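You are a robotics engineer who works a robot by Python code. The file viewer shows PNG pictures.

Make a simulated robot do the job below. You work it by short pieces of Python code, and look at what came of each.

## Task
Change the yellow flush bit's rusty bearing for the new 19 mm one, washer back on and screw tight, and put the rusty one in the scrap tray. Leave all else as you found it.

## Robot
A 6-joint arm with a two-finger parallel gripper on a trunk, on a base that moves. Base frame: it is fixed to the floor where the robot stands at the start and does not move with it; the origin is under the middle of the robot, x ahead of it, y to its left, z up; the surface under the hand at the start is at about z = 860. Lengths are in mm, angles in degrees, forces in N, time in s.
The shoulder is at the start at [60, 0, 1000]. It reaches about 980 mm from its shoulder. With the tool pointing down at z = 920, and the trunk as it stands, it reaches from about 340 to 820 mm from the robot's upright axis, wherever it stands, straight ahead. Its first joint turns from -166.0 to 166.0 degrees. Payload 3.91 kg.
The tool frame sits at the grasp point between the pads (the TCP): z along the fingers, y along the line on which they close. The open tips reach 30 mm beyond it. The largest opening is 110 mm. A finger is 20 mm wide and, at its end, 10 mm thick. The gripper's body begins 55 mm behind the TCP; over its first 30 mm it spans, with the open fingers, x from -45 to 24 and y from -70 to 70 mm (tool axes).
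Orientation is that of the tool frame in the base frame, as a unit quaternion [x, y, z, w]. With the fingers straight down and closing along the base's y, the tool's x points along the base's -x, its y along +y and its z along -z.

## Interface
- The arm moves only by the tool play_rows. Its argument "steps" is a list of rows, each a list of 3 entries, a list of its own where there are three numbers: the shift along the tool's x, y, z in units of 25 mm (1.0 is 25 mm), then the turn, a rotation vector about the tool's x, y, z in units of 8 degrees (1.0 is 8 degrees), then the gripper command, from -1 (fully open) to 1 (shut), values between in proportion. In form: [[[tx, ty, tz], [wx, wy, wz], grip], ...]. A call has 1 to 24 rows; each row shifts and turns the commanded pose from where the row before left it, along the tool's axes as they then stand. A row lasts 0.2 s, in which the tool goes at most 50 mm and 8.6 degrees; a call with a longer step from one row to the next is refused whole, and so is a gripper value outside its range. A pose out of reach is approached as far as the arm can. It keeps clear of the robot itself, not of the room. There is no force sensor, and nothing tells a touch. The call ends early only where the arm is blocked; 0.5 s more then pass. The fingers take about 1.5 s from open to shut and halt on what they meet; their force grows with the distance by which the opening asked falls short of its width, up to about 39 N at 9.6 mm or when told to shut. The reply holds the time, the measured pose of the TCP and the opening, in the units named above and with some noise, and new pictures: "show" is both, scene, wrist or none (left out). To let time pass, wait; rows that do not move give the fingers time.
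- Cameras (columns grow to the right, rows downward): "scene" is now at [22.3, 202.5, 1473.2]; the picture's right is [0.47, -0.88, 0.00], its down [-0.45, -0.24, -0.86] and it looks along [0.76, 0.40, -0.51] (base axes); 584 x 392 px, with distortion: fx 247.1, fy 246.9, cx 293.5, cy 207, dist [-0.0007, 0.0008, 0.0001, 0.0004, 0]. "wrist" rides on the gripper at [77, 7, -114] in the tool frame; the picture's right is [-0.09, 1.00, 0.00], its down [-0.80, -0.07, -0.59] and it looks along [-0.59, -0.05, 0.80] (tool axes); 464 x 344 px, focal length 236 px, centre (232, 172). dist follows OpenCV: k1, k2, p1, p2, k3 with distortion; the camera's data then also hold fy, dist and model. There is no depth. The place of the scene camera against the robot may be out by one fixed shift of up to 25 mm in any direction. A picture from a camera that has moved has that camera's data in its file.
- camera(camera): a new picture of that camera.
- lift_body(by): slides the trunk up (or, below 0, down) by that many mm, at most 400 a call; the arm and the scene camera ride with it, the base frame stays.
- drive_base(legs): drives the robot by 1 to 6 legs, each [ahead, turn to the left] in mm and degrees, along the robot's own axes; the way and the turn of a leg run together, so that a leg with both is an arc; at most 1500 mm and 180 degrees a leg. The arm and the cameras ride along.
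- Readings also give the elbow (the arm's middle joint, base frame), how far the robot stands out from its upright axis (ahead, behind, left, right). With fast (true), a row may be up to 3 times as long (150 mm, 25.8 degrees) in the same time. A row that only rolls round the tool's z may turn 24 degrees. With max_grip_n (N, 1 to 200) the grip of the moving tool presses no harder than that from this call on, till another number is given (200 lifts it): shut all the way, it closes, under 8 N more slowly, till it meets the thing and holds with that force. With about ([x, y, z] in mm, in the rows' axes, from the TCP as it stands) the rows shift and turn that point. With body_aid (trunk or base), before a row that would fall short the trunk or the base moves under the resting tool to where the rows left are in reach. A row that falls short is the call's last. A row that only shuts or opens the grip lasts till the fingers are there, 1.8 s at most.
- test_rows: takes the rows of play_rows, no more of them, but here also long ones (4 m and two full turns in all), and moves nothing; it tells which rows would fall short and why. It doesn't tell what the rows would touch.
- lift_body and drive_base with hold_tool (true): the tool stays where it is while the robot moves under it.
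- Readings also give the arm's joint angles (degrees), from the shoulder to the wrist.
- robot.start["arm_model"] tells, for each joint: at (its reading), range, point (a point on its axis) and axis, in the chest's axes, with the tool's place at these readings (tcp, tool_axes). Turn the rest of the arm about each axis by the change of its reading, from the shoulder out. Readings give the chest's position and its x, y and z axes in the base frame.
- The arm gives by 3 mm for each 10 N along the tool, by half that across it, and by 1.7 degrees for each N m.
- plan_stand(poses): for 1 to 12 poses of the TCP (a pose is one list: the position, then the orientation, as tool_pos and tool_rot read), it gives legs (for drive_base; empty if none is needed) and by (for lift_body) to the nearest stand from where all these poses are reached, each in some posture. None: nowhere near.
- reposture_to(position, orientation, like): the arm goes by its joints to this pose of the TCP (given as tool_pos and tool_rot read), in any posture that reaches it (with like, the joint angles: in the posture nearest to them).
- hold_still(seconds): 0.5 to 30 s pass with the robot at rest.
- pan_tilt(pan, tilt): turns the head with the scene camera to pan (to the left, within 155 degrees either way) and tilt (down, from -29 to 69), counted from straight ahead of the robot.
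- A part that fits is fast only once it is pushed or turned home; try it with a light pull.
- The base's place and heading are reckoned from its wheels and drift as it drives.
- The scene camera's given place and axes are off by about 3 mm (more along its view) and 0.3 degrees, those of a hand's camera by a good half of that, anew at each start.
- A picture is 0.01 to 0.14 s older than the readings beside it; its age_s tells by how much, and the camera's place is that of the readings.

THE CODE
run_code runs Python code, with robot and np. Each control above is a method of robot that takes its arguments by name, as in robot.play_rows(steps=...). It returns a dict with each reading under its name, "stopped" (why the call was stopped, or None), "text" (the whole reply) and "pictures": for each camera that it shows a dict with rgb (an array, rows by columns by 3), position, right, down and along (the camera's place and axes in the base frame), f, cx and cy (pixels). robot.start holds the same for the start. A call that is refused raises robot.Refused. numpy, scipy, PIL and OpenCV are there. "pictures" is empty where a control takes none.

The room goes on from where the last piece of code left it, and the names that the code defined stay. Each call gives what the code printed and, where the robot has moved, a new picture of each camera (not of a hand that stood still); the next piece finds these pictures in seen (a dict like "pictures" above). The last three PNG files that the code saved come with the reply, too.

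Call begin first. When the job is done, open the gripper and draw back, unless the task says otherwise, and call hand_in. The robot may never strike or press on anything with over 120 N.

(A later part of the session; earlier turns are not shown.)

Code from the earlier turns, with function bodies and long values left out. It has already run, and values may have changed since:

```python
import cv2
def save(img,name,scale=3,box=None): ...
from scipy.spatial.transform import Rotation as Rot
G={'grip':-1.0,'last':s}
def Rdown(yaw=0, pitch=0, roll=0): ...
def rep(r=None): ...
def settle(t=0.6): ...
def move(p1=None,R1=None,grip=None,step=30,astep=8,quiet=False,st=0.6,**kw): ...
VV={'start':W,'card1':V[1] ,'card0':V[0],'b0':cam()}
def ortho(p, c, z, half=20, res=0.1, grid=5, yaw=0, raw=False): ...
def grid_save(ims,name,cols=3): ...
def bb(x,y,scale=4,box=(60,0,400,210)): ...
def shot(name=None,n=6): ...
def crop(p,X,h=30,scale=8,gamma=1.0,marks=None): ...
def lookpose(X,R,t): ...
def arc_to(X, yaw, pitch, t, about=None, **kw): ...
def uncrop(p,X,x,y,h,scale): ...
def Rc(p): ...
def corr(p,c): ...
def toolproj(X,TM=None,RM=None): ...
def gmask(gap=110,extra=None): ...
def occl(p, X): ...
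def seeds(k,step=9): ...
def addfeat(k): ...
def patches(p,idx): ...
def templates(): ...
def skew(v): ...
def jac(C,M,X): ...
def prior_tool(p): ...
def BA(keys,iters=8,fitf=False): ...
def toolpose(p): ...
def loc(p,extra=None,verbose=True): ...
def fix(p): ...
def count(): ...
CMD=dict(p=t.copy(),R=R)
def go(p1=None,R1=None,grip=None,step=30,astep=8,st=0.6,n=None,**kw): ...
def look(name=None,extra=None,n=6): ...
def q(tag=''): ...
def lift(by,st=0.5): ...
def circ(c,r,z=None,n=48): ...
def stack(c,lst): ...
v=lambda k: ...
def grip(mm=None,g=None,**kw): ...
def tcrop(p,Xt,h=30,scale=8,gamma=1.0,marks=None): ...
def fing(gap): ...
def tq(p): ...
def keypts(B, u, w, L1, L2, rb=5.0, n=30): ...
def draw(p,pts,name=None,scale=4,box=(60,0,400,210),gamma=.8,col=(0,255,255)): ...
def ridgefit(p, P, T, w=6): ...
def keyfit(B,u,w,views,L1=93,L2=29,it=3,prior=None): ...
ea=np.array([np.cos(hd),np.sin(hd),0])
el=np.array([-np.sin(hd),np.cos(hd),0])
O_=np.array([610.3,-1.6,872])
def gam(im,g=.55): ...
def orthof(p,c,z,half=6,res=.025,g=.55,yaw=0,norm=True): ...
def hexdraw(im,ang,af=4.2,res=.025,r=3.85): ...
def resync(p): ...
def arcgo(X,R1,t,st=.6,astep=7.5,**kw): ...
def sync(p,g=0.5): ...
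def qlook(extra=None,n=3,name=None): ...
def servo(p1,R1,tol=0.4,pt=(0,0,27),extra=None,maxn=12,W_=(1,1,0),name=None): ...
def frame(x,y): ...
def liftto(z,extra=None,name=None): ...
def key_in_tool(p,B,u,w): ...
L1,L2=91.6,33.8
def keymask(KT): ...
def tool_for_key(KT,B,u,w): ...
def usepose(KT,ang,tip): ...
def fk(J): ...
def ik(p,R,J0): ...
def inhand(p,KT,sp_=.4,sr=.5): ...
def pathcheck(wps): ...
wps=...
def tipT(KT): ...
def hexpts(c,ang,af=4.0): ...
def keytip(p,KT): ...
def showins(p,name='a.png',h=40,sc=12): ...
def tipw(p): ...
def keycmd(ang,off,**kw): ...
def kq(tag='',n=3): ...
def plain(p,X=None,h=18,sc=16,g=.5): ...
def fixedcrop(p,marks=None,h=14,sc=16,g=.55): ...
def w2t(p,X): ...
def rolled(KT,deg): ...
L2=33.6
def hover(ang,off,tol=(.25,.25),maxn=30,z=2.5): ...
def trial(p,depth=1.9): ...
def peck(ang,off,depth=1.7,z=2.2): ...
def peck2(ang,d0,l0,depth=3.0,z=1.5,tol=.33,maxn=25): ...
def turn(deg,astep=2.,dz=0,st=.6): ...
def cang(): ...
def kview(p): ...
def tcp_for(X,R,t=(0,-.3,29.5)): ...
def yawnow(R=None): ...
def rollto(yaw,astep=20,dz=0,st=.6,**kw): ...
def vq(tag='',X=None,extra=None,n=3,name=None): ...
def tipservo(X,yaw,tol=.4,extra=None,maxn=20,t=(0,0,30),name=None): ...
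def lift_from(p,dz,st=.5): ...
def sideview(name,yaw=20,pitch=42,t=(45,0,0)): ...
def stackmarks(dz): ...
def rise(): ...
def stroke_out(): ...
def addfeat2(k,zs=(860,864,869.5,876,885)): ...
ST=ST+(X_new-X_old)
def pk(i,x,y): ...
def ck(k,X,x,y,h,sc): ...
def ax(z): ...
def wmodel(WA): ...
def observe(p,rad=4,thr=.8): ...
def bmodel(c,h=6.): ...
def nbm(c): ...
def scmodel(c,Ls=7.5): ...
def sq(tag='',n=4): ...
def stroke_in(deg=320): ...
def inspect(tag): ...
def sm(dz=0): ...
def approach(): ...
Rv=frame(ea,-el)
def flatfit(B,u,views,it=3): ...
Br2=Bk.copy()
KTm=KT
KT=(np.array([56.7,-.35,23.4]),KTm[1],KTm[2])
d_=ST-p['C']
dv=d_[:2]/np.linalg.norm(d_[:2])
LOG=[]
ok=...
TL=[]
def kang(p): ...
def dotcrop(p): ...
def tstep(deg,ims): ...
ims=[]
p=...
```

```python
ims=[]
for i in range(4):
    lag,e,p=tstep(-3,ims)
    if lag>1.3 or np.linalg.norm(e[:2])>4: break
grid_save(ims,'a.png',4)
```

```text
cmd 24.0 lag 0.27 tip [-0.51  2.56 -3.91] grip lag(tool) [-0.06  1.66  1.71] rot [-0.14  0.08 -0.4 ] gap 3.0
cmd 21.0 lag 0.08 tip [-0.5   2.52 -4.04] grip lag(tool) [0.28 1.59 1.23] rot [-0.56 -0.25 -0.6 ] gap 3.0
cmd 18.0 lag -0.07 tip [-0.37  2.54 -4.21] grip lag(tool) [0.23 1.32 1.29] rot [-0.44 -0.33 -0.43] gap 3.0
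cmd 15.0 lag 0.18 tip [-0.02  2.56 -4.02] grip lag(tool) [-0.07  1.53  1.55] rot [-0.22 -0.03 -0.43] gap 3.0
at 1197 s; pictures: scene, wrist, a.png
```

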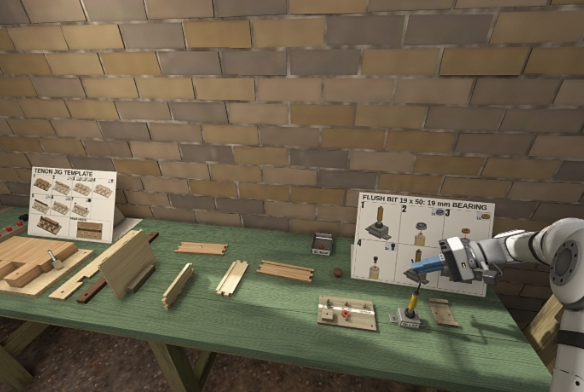

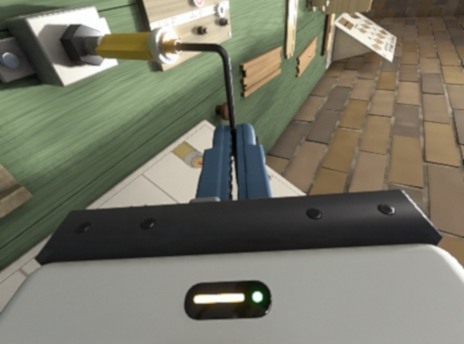

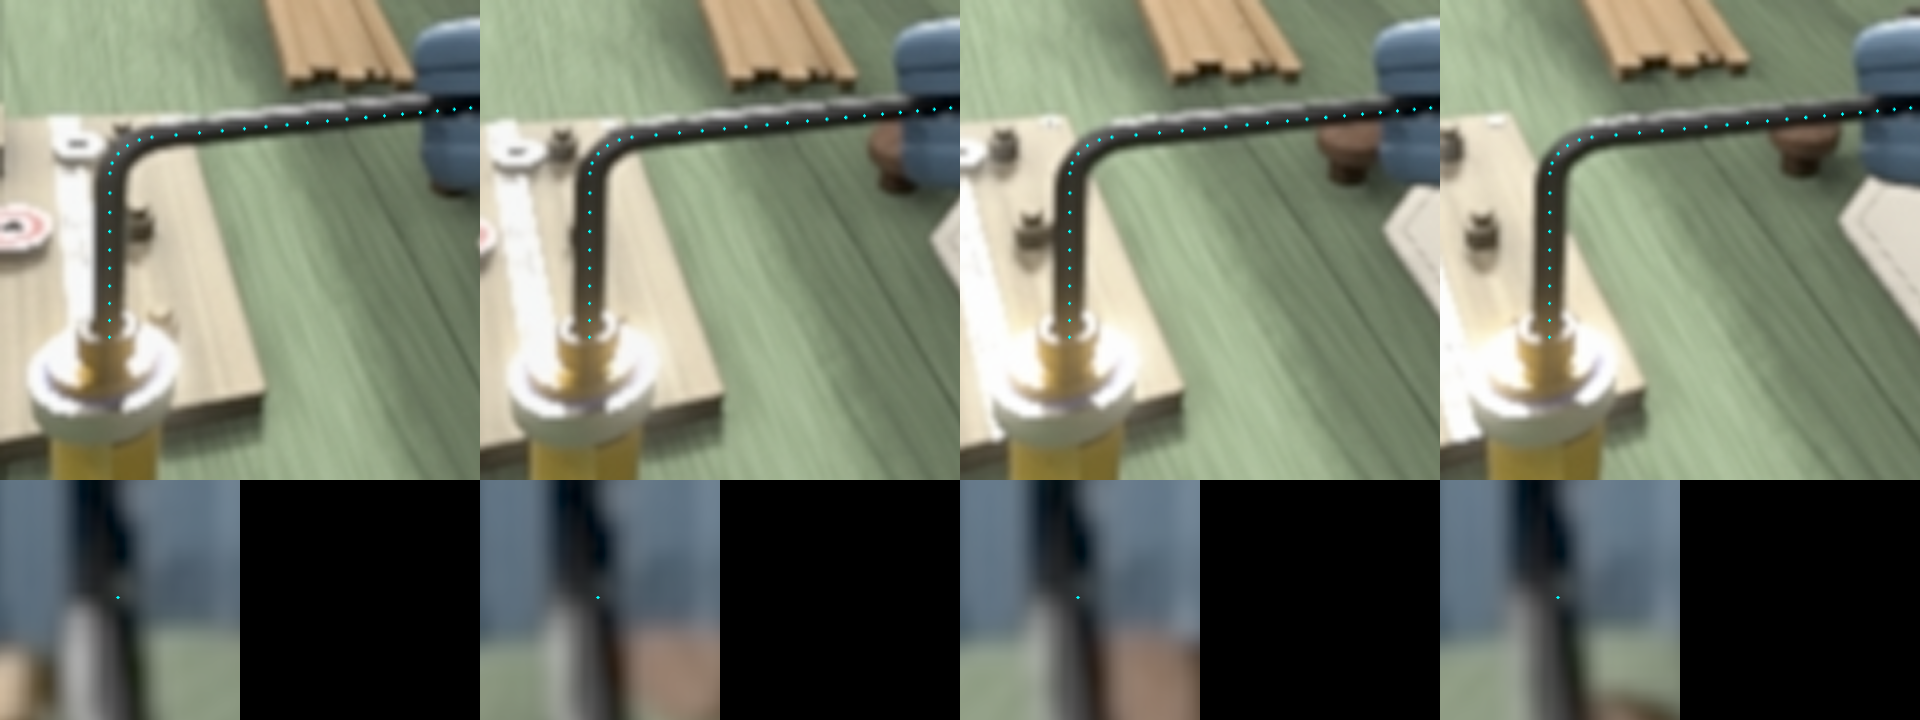

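```python
ims=[]
for i in range(8):
    lag,e,p=tstep(-3.5,ims)
    if lag>1.3 or np.linalg.norm(e[:2])>4.2: break
grid_save([cv2.resize(i,None,fx=.8,fy=.8) for i in ims],'a.png',4)
```

```text
cmd 11.5 lag 0.38 tip [-0.06  2.63 -3.75] grip lag(tool) [0.06 1.79 1.6 ] rot [-0.45  0.17 -0.48] gap 3.0
cmd 8.0 lag 0.06 tip [ 0.14  2.57 -3.62] grip lag(tool) [0.04 1.8  1.31] rot [-0.21 -0.12 -0.32] gap 3.0
cmd 4.5 lag 0.24 tip [ 0.47  2.46 -4.26] grip lag(tool) [-0.25  1.    1.67] rot [-0.48  0.15 -0.23] gap 3.0
cmd 1.0 lag 0.35 tip [ 0.65  2.43 -4.19] grip lag(tool) [-0.24  1.24  1.77] rot [-0.3   0.2  -0.35] gap 3.0
cmd -2.5 lag 0.02 tip [ 0.75  2.48 -4.19] grip lag(tool) [-0.3   0.86  1.5 ] rot [-0.62  0.01 -0.01] gap 3.0
cmd -6.0 lag 0.26 tip [ 0.9   2.31 -4.11] grip lag(tool) [-0.19  1.16  1.47] rot [-0.62  0.12 -0.32] gap 3.0
cmd -9.5 lag -0.07 tip [ 1.19  2.51 -4.17] grip lag(tool) [-0.37  1.02  1.6 ] rot [-0.47 -0.1  -0.04] gap 3.0
cmd -13.0 lag 0.28 tip [ 1.32  2.33 -4.42] grip lag(tool) [-0.35  0.93  1.84] rot [-0.6   0.18 -0.25] gap 3.0
at 1208 s; pictures: scene, wrist, a.png
```

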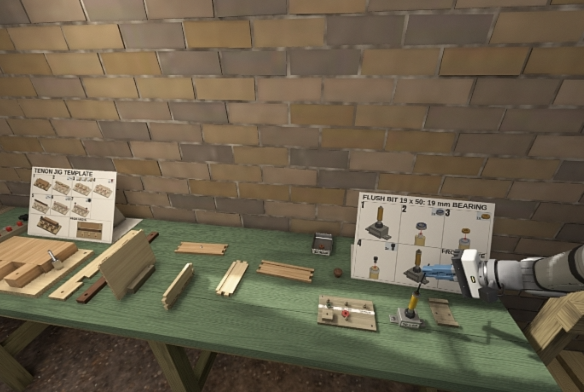

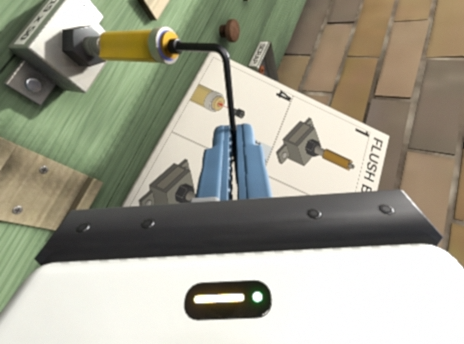

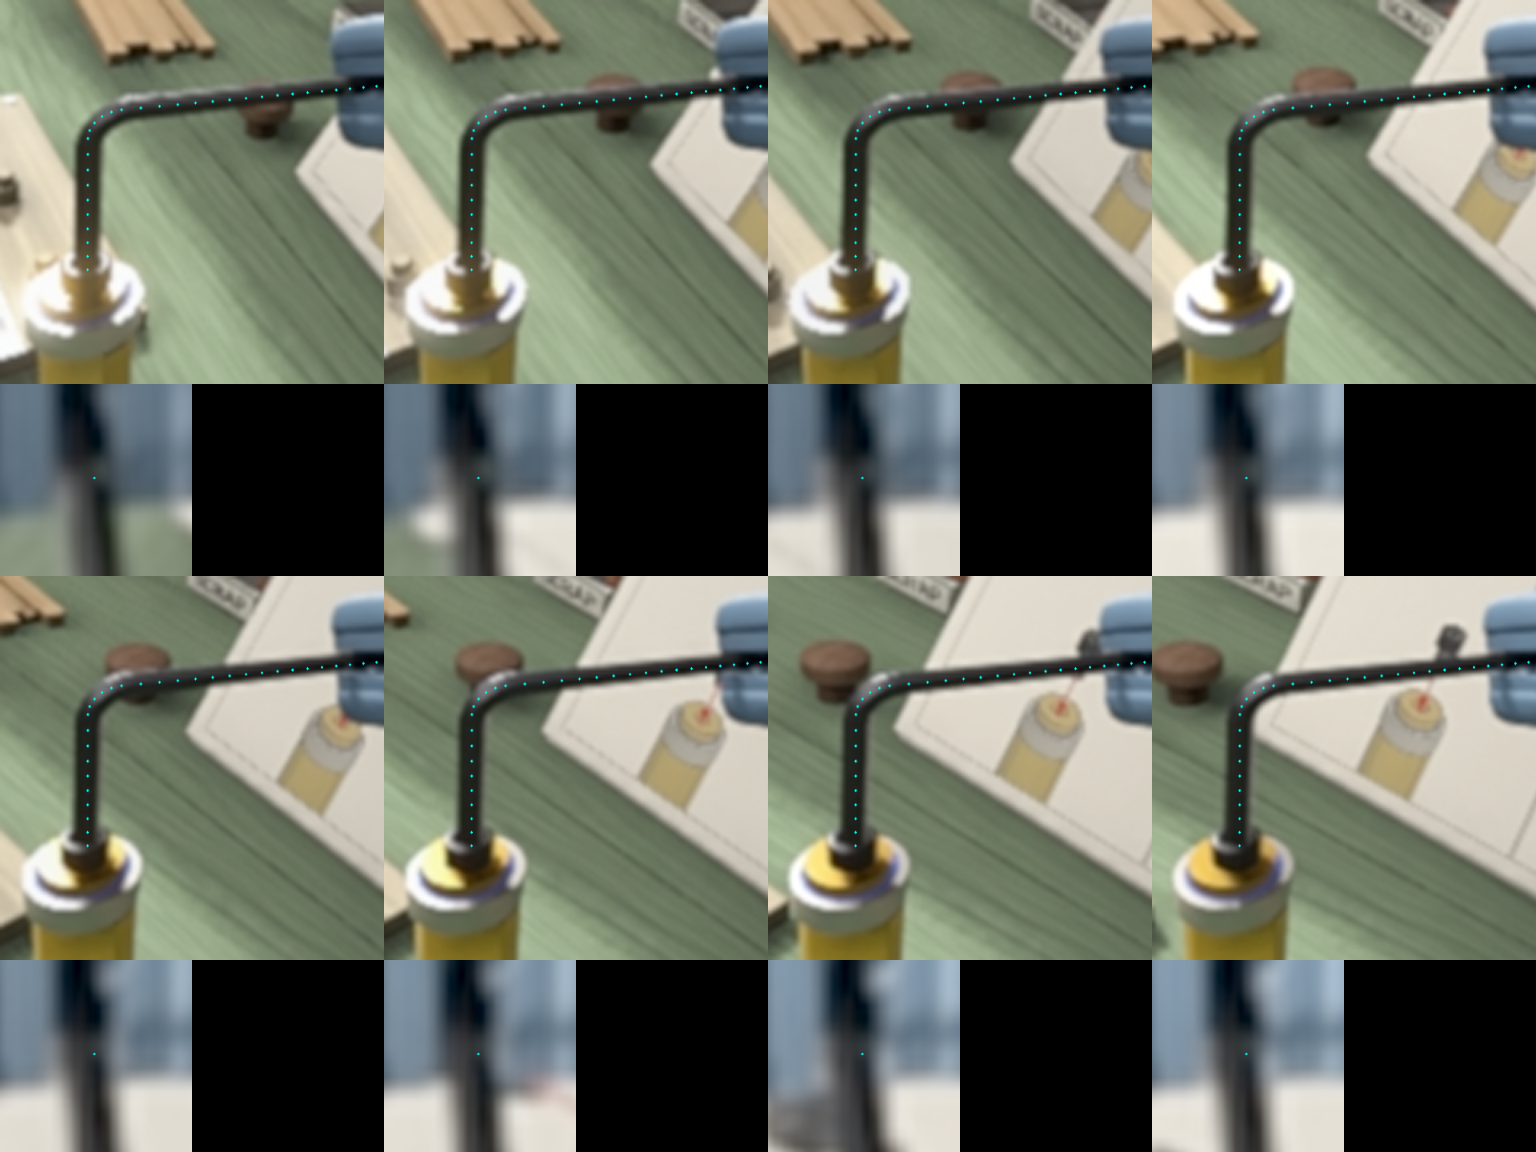

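```python
ims=[]
for i in range(8):
    lag,e,p=tstep(-3.5,ims)
    if lag>1.2 or np.linalg.norm(e[:2])>4.2: break
grid_save([cv2.resize(i,None,fx=.8,fy=.8) for i in ims],'a.png',4)
```

```text
cmd -16.5 lag 0.27 tip [ 1.68  2.62 -4.34] grip lag(tool) [-0.55  0.97  2.11] rot [-0.85  0.25 -0.11] gap 3.0
cmd -20.0 lag 0.04 tip [ 1.86  2.54 -4.5 ] grip lag(tool) [-0.4   0.96  1.9 ] rot [-0.85 -0.08 -0.22] gap 3.0
cmd -23.5 lag 0.09 tip [ 1.73  2.43 -4.49] grip lag(tool) [-0.26  0.79  1.98] rot [-0.79  0.06 -0.06] gap 3.0
cmd -27.0 lag -0.07 tip [ 1.97  2.24 -4.3 ] grip lag(tool) [-0.39  0.84  1.73] rot [-0.81 -0.06  0.03] gap 3.0
cmd -30.5 lag 0.18 tip [ 2.05  2.34 -4.38] grip lag(tool) [-0.34  0.89  2.3 ] rot [-0.63  0.24  0.06] gap 3.0
cmd -34.0 lag -0.08 tip [ 2.12  1.84 -4.52] grip lag(tool) [-0.38  0.61  1.74] rot [-0.65 -0.07  0.03] gap 3.0
cmd -37.5 lag 0.12 tip [ 2.16  1.76 -4.71] grip lag(tool) [-0.48  0.3   2.17] rot [-0.62  0.25  0.2 ] gap 3.0
cmd -41.0 lag -0.09 tip [ 2.31  1.51 -4.64] grip lag(tool) [-0.58  0.24  1.92] rot [-0.57  0.06  0.3 ] gap 3.0
at 1219 s; pictures: scene, wrist, a.png
```

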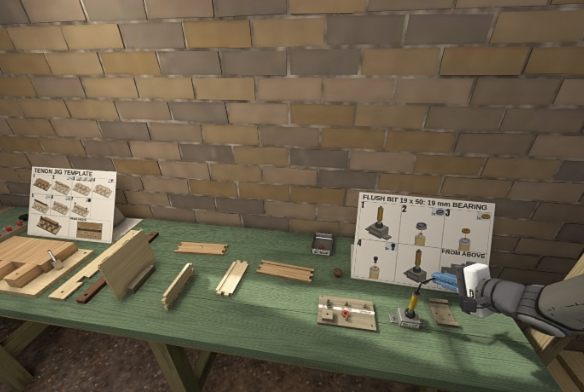

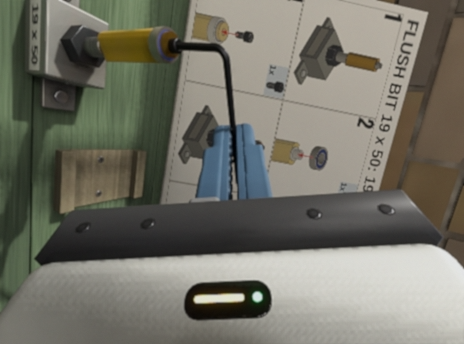

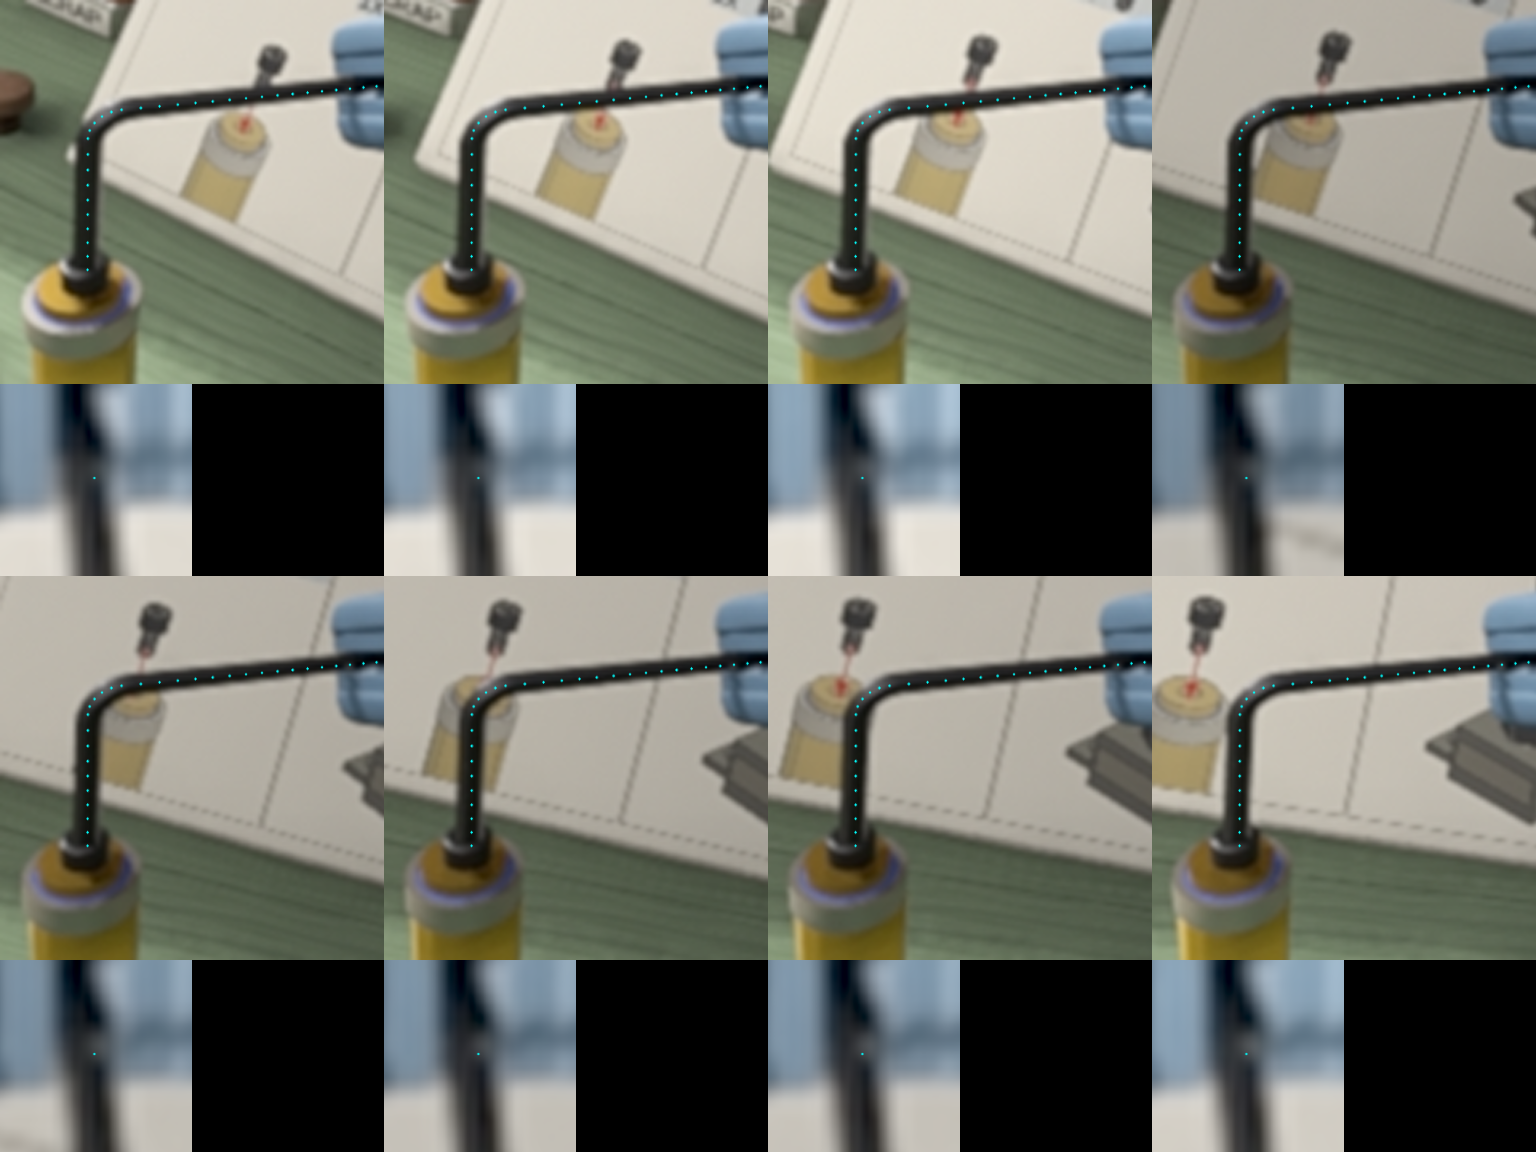

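```python
ims=[]
for i in range(6):
    lag,e,p=tstep(-3,ims)
    if lag>1.2 or np.linalg.norm(e[:2])>4.4: break
grid_save([cv2.resize(i,None,fx=.8,fy=.8) for i in ims],'a.png',3); rep()
```

```text
cmd -44.0 lag 0.01 tip [ 2.47  1.46 -4.72] grip lag(tool) [-0.46  0.48  2.06] rot [-0.52  0.04  0.06] gap 3.0
cmd -47.0 lag -0.06 tip [ 2.73  1.6  -4.61] grip lag(tool) [-0.52  0.48  2.3 ] rot [-0.59  0.09  0.28] gap 3.0
cmd -50.0 lag 0.24 tip [ 3.08  1.75 -4.61] grip lag(tool) [-0.38  0.93  2.77] rot [-0.69  0.27 -0.01] gap 3.0
cmd -53.0 lag 0.71 tip [ 4.41  2.64 -4.57] grip lag(tool) [-0.07  2.27  4.23] rot [-0.98  0.46 -0.63] gap 3.1
t 1224.4 pos [ 587.5   73.8 1027.6] rot [0.377, 0.774, 0.456, 0.227] gap 3.1 J [5.4, 15.0, 0.0, 129.3, 111.8, 40.2, -52.3]
at 1224 s; pictures: scene, wrist, a.png
```

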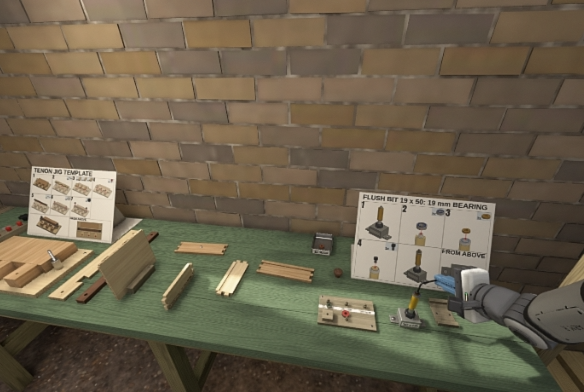

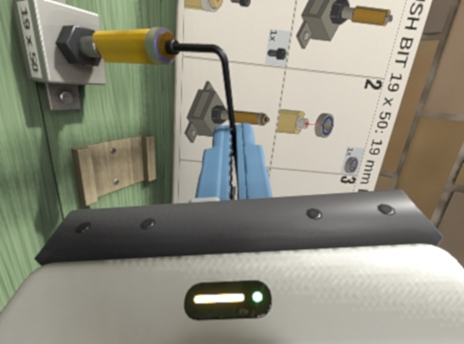

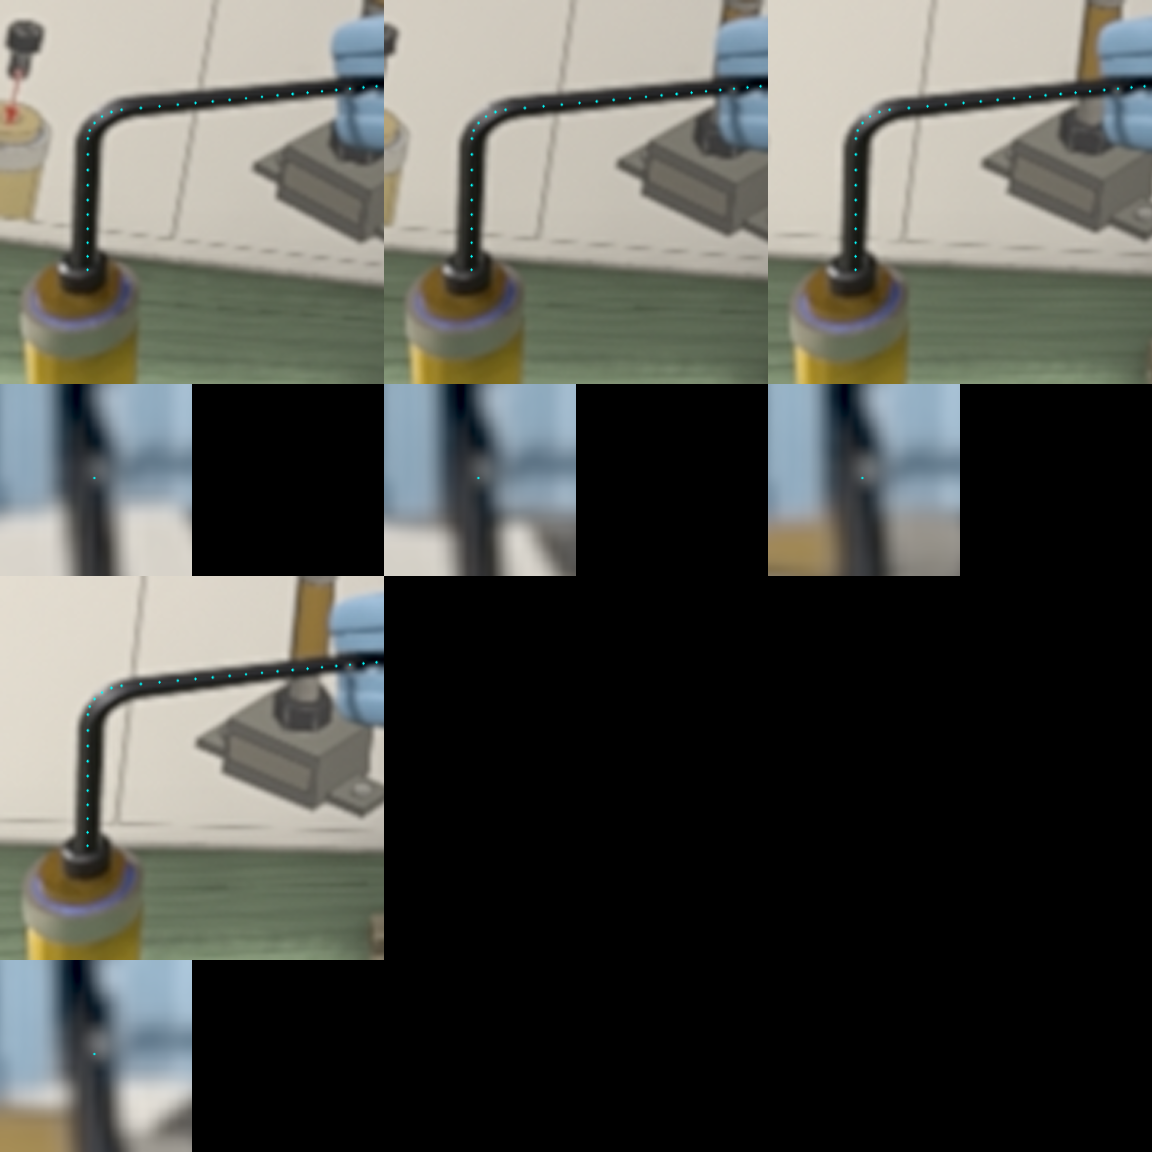

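```python
ims=[]
lag,e,p=tstep(+3,ims); lag,e,p=tstep(+2,ims)
tipfix=w2t(p,ST+[0,0,-2.9]); print(tipfix,tipT(KT))
for i in range(4):
    lift(1.5); p=kq(f'up{i}')
```

```text
cmd -50.0 lag -0.03 tip [ 3.46  1.65 -4.97] grip lag(tool) [-0.71  0.62  2.98] rot [-0.57  0.04  0.14] gap 3.1
cmd -48.0 lag -0.28 tip [ 2.94  1.22 -4.88] grip lag(tool) [-0.87  0.11  2.12] rot [-0.67 -0.12  0.37] gap 3.1
[ 57.84 -29.26  36.48] [ 56.78 -29.52  40.07]
up0 tip [ 2.79  1.14 -4.9 ] ang -48.23 tilt [0.26 0.57] gap 3.1 n 107
up1 tip [ 2.56  1.17 -4.59] ang -48.19 tilt [0.26 0.23] gap 3.1 n 102
up2 tip [ 2.12  1.07 -4.22] ang -48.05 tilt [0.26 0.12] gap 3.1 n 105
up3 tip [ 1.71  1.02 -3.56] ang -47.96 tilt [ 0.01 -0.26] gap 3.1 n 111
at 1231 s; pictures: scene, wrist
```

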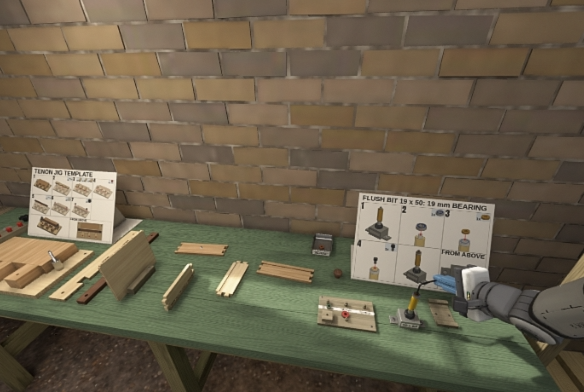

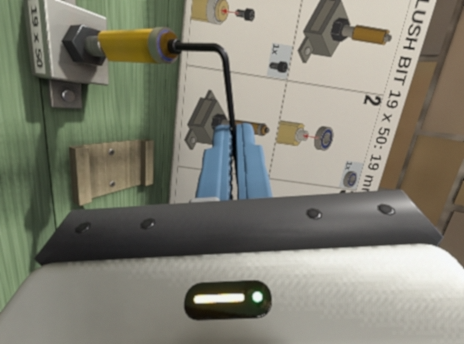

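```python
ims=[]
for i in range(4):
    lift(1.2); p=kq(f'up{i+4}',4); ims.append(kview(p))
    if tipw(p)[2]-ST[2]>1: break
grid_save([i[:,:480] for i in ims],'a.png',4)
```

```text
up4 tip [ 1.23  0.77 -3.37] ang -47.88 tilt [ 0.03 -0.3 ] gap 3.1 n 111
up5 tip [ 0.86  0.7  -3.13] ang -47.76 tilt [-0.06 -0.47] gap 3.1 n 112
up6 tip [ 0.55  0.56 -2.56] ang -47.65 tilt [-0.12 -0.59] gap 3.2 n 117
up7 tip [ 0.52  0.67 -2.35] ang -47.52 tilt [-0.16 -0.67] gap 3.2 n 111
at 1235 s; pictures: scene, wrist, a.png
```

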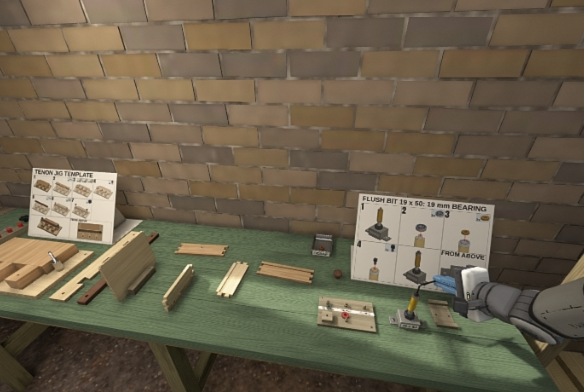

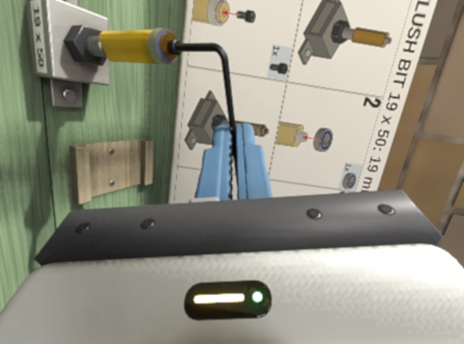

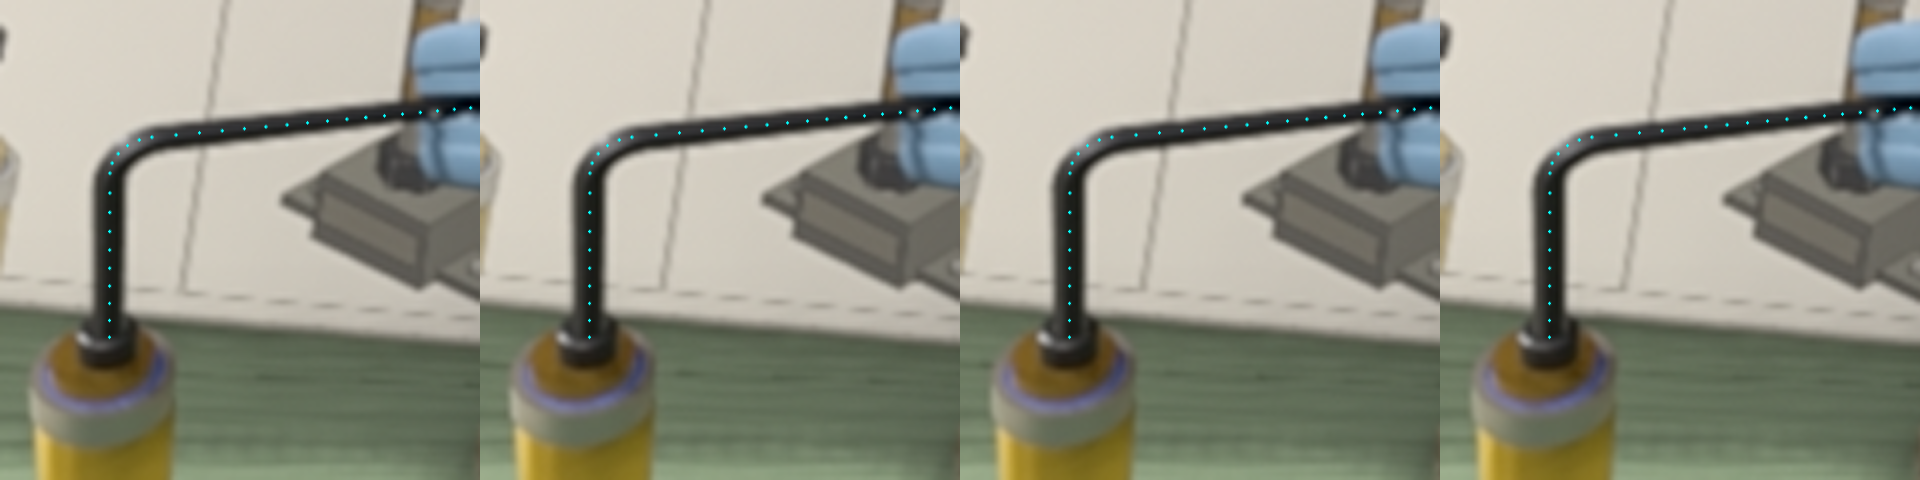

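```python
def cmdtip(): return CMD['p']+CMD['R'].apply(tipT(KT))-ST
print('cmd tip',cmdtip())
lift(-6); p=kq('eased'); print('cmd tip',cmdtip())
def rock(a,b,off,ang=-47.5):
    P_,R_=usepose(KT,ang,ST+np.array(off,float)); u_=R_.apply(KT[1]); n_=np.cross(u_,[0,0,1])   # +a lowers the grip end
    R2=Rot.from_rotvec(np.radians(-a*n_+b*u_))*R_; P2=ST+np.array(off,float)-R2.apply(tipT(KT)); go(P2,R2,astep=1.)
    p=kq(f'rock {a} {b} {off}'); return tipw(p)[2]-ST[2]
for a_,b_ in [(1.5,0),(1.5,1.5),(1.5,-1.5),(3,0)]:
    z=rock(a_,b_,(.5,.5,1.5))
    if z>0: break
```

```text
cmd tip [0.55 0.03 6.6 ]
eased tip [ 0.74  0.54 -2.81] ang -47.66 tilt [-0.08  0.1 ] gap 2.9 n 110
cmd tip [0.55 0.03 0.6 ]
rock 1.5 0 (0.5, 0.5, 1.5) tip [ 0.51  0.33 -2.64] ang -47.06 tilt [-0.86  0.8 ] gap 2.9 n 103
rock 1.5 1.5 (0.5, 0.5, 1.5) tip [ 0.69  0.86 -2.49] ang -47.04 tilt [0.38 1.99] gap 2.9 n 108
rock 1.5 -1.5 (0.5, 0.5, 1.5) tip [ 0.12  0.34 -2.28] ang -47.09 tilt [-2.03  0.02] gap 2.9 n 100
rock 3 0 (0.5, 0.5, 1.5) tip [ 0.51  0.84 -1.97] ang -46.96 tilt [-1.79  1.76] gap 2.6 n 103
at 1242 s; pictures: scene, wrist
```

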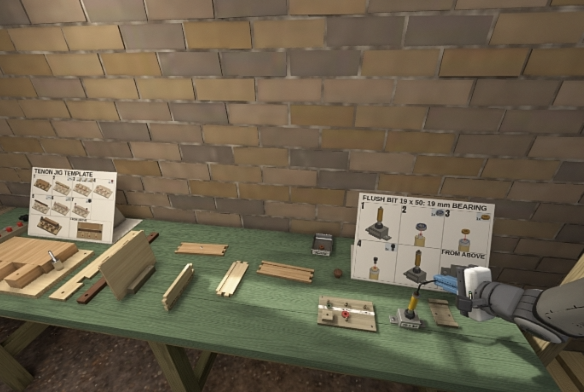

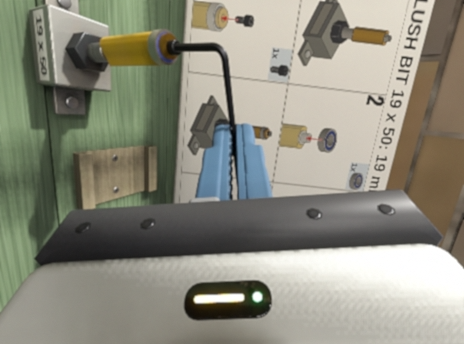

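```python
for a_,ang in [(1.0,-45),(1.0,-43.5),(1.0,-42)]:
    z=rock(a_,0,(.4,.4,1.0),ang)
    if z>-.3: break
save(kview(qlook(keymask(KT),6)),'a.png',1.5)
```

```text
rock 1.0 0 (0.4, 0.4, 1.0) tip [ 0.84  0.73 -2.39] ang -44.57 tilt [-0.73  1.02] gap 2.6 n 100
rock 1.0 0 (0.4, 0.4, 1.0) tip [ 0.87  0.62 -1.66] ang -43.36 tilt [-0.82  0.99] gap 2.6 n 105
rock 1.0 0 (0.4, 0.4, 1.0) tip [2.05 0.52 0.49] ang -41.83 tilt [-0.68  1.11] gap 2.6 n 101
at 1246 s; pictures: scene, wrist, a.png
```

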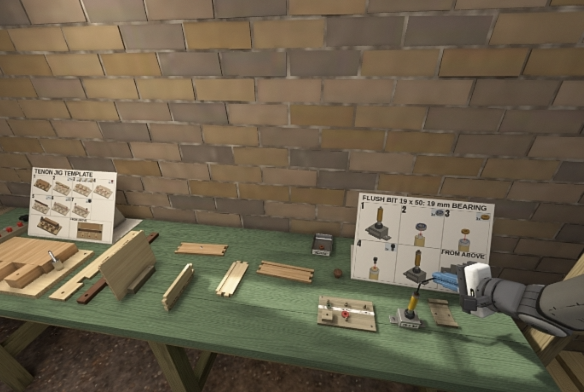

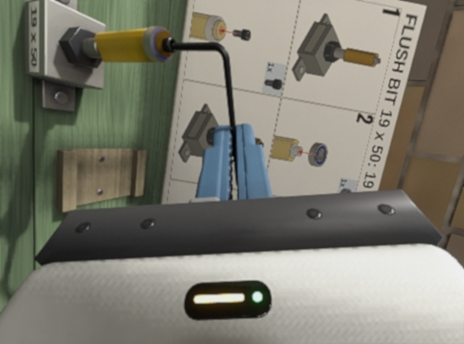

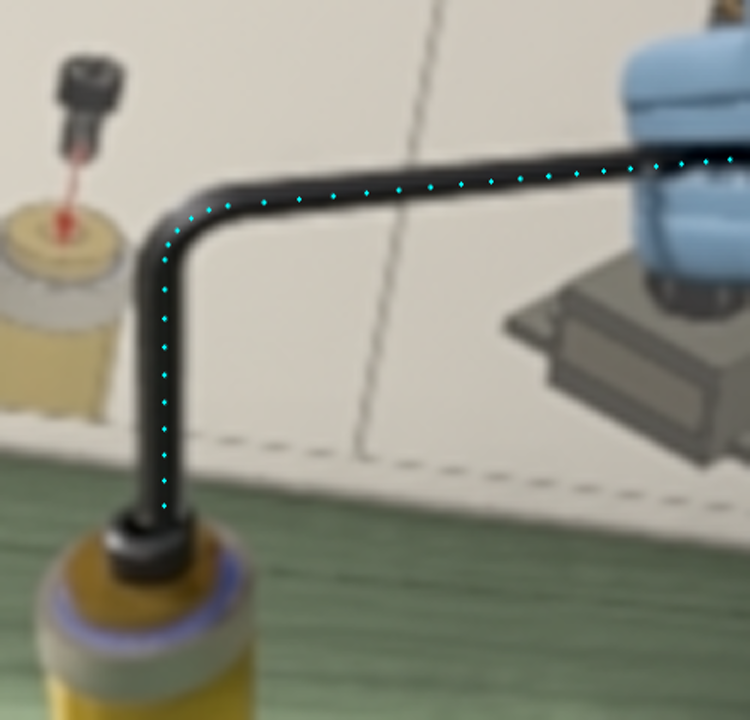

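```python
lift(6); go(*usepose(KT,-42,ST+[0,0,27])); p=kq('white',10); sync(p,.8); KT=inhand(p,KT,.5,1.0); print(KT)
go(*usepose(KT,-42,ST+[0,0,55]))
for p_,R_ in wps[1::-1]: go(p_,R_)
Brn=Br2+el*3
Pt,Rt=tool_for_key(KT,Brn,-ea,el)
go(Pt+[0,0,70],Rt); p=qlook(keymask(KT)); sync(p,.9)
p=servo(Pt+[0,0,8],Rt,.7,extra=keymask(KT),name='m7')
p=liftto(Pt[2]+.8,keymask(KT)); print(grip(11))
go(CMD['p']+CMD['R'].apply([0,0,-30])); p=qlook(name='m8',n=6)
draw(p['v'],keypts(Brn,-ea,el,L1,L2),'b.png')
go(CMD['p']+[0,0,60]); go([570,10,1080],Rdown(-150)); print(G['last']['chest position']); lift(1000-G['last']['chest position'][2])
go([570,10,1060],Rdown(-65)); go([600,60,1060],Rdown(20)); grip(60); p=qlook(); sync(p,.9)
go(lookpose(ST,Rdown(20),[58,0,65]),Rdown(20))
arcgo(ST,Rdown(20),[55,3,20]); arcgo(ST,Rdown(20),[58,3,-45]); look('i3a',n=10)
arcgo(ST,Rdown(50),[58,3,-45]); look('i3c',n=10); arcgo(ST,Rdown(20),[58,3,-45])
arcgo(ST,Rdown(20),[50,0,0]); arcgo(ST,Rdown(-40,25),[45,0,0]); look('i3b',n=10)
arcgo(ST,Rdown(20),[50,0,10]); arcgo(ST,Rdown(20),[30,0,70]); G['yaw']=20
grid_save([hexdraw(orthof(v(k),ST,985.1,g=.8),18) for k in('h1','h4')]+[crop(v('r-40_25'),ST,20,12,.6,sm())]+[hexdraw(orthof(v(k),ST,985.1,g=.8),18) for k in('i3a','i3c')]+[crop(v('i3b'),ST,20,12,.6,sm(0))],'a.png',3)
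```

```text
white tip [ 0.75 -0.71 26.1 ] ang -41.83 tilt [-0.23  0.22] gap 2.6 n 114
inhand 23 [ 0.48  0.26  0.08 -0.06 -0.01 -0.23]
(array([57.18, -0.09, 23.48]), array([-1.,  0., -0.]), array([-0.  , -0.87,  0.5 ]))
servo 1 e [0.59 0.06 0.95] [ 0.11  0.18 -0.09] n 66 sd 0.25 J [8.8, 45.0, 0.0, 85.0, 28.6, 67.7, 137.1] gap 2.6 t 1259.6
liftto [636.32   2.45 896.05] gap 2.6
11.0
[0.1, -0.3, 1028.8]
i3a vis [621.66 143.6  938.05] vis-cmd [ 0.17 -2.52 -2.06] [ 0.22  0.04 -0.17] read-vis [0.24 0.2  0.15] n 68 sd 0.16 gap 59.7
i3c vis [606.21 169.39 938.46] vis-cmd [ 0.67 -2.22 -1.65] [-0.17 -0.13 -0.22] read-vis [0.69 0.81 1.04] n 101 sd 0.15 gap 59.7
i3b vis [ 598.63  102.28 1002.28] vis-cmd [ 1.43 -0.62 -1.85] [ 0.08 -0.19  0.14] read-vis [ 0.37  0.32 -0.28] n 96 sd 0.19 gap 59.7
at 1295 s; pictures: scene, wrist, b.png, a.png
```

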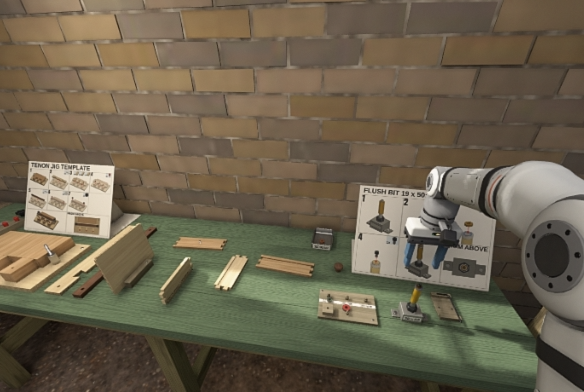

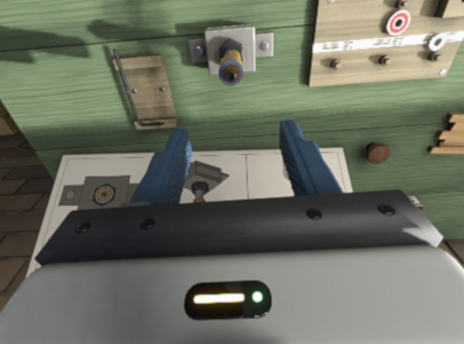

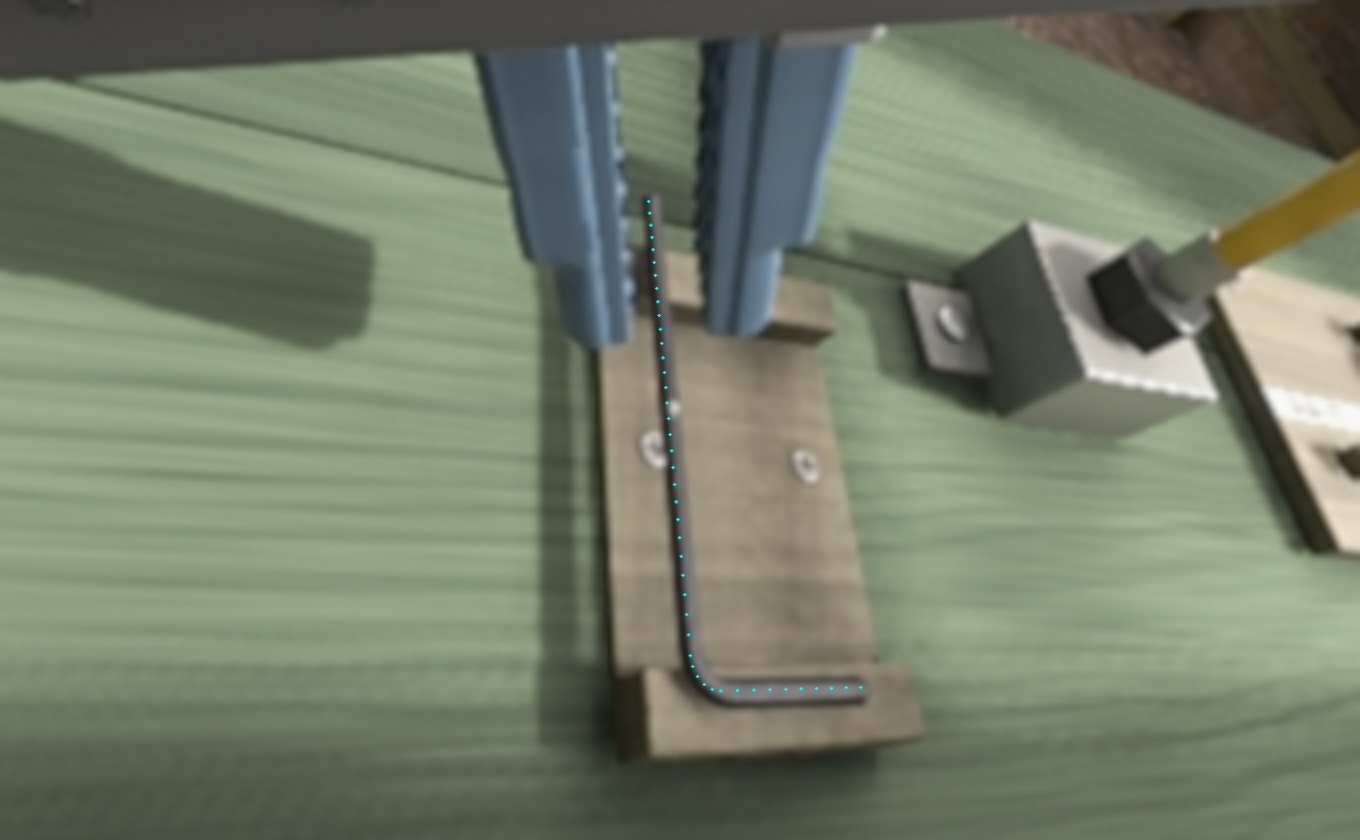

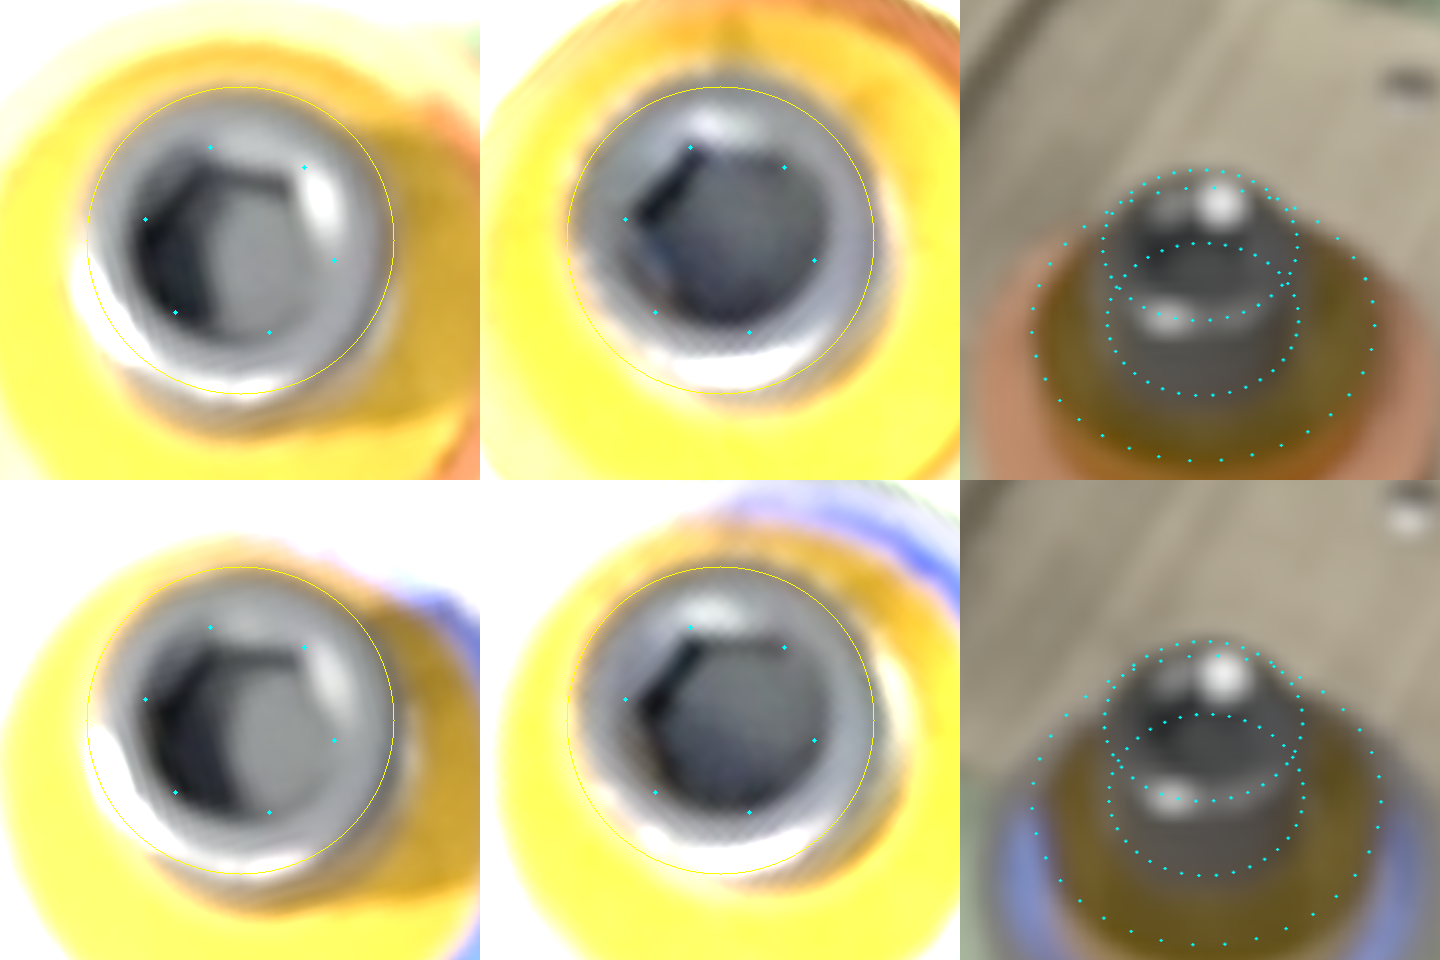

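```python
go([580,30,1060],Rdown(0)); go([570,15,1050],Rdown(-80)); go([600,10,1000],Rdown(-160)); grip(30); p=qlook(); sync(p,.9)
go(Brn-ea*40-Rv.apply([0,0,50]),Rv); p=look('m9',n=8)
Bk,uk,wk=flatfit(Brn,-ea,[v('m8'),v('m9')]); print((Bk-O_)@ea,(Bk-O_)@el,np.degrees(np.arctan2(-uk[1],-uk[0])))
Rv2=frame(-uk,-wk); Pg=Bk+uk*36-Rv2.apply([0,-.2,23.6]); grip(18)
p=servo(Pg+[0,0,12],Rv2,.5,name='m10',maxn=20)
p=liftto(Pg[2]); print(p['vp']-Pg)
print(grip(0)); p=qlook(name='m11'); KT=key_in_tool(p,Bk,uk,wk); print(KT)
lift(20); p=qlook(keymask(KT),6,'m12'); CMD['p']=p['vp'].copy()
draw(tq(p),keypts(*KT,L1,L2),'a.png',box=(150,40,320,200),scale=5);
```

```text
m9 vis [648.11  18.58 922.72] vis-cmd [-0.15 -1.04 -1.48] [-0.25 -0.03 -0.19] read-vis [1.19 0.22 0.38] n 38 sd 0.24 gap 29.7
42 24 0.1177602242778989
83.21749208266482 7.669175936353736 18.981324606077383
servo 7 e [-0.33  0.34 -0.06] [ 0.05 -0.06 -0.02] n 39 sd 0.22 J [-2.1, 36.7, 0.0, 88.8, 0.1, 54.3, 163.0] gap 17.7 t 1315.5
liftto [652.31  21.21 897.34] gap 17.7
[-0.14  0.23 -0.46]
3.5
(array([35.89,  0.19, 23.88]), array([-1., -0., -0.]), array([ 0., -1., -0.]))
at 1320 s; pictures: scene, wrist, a.png
```

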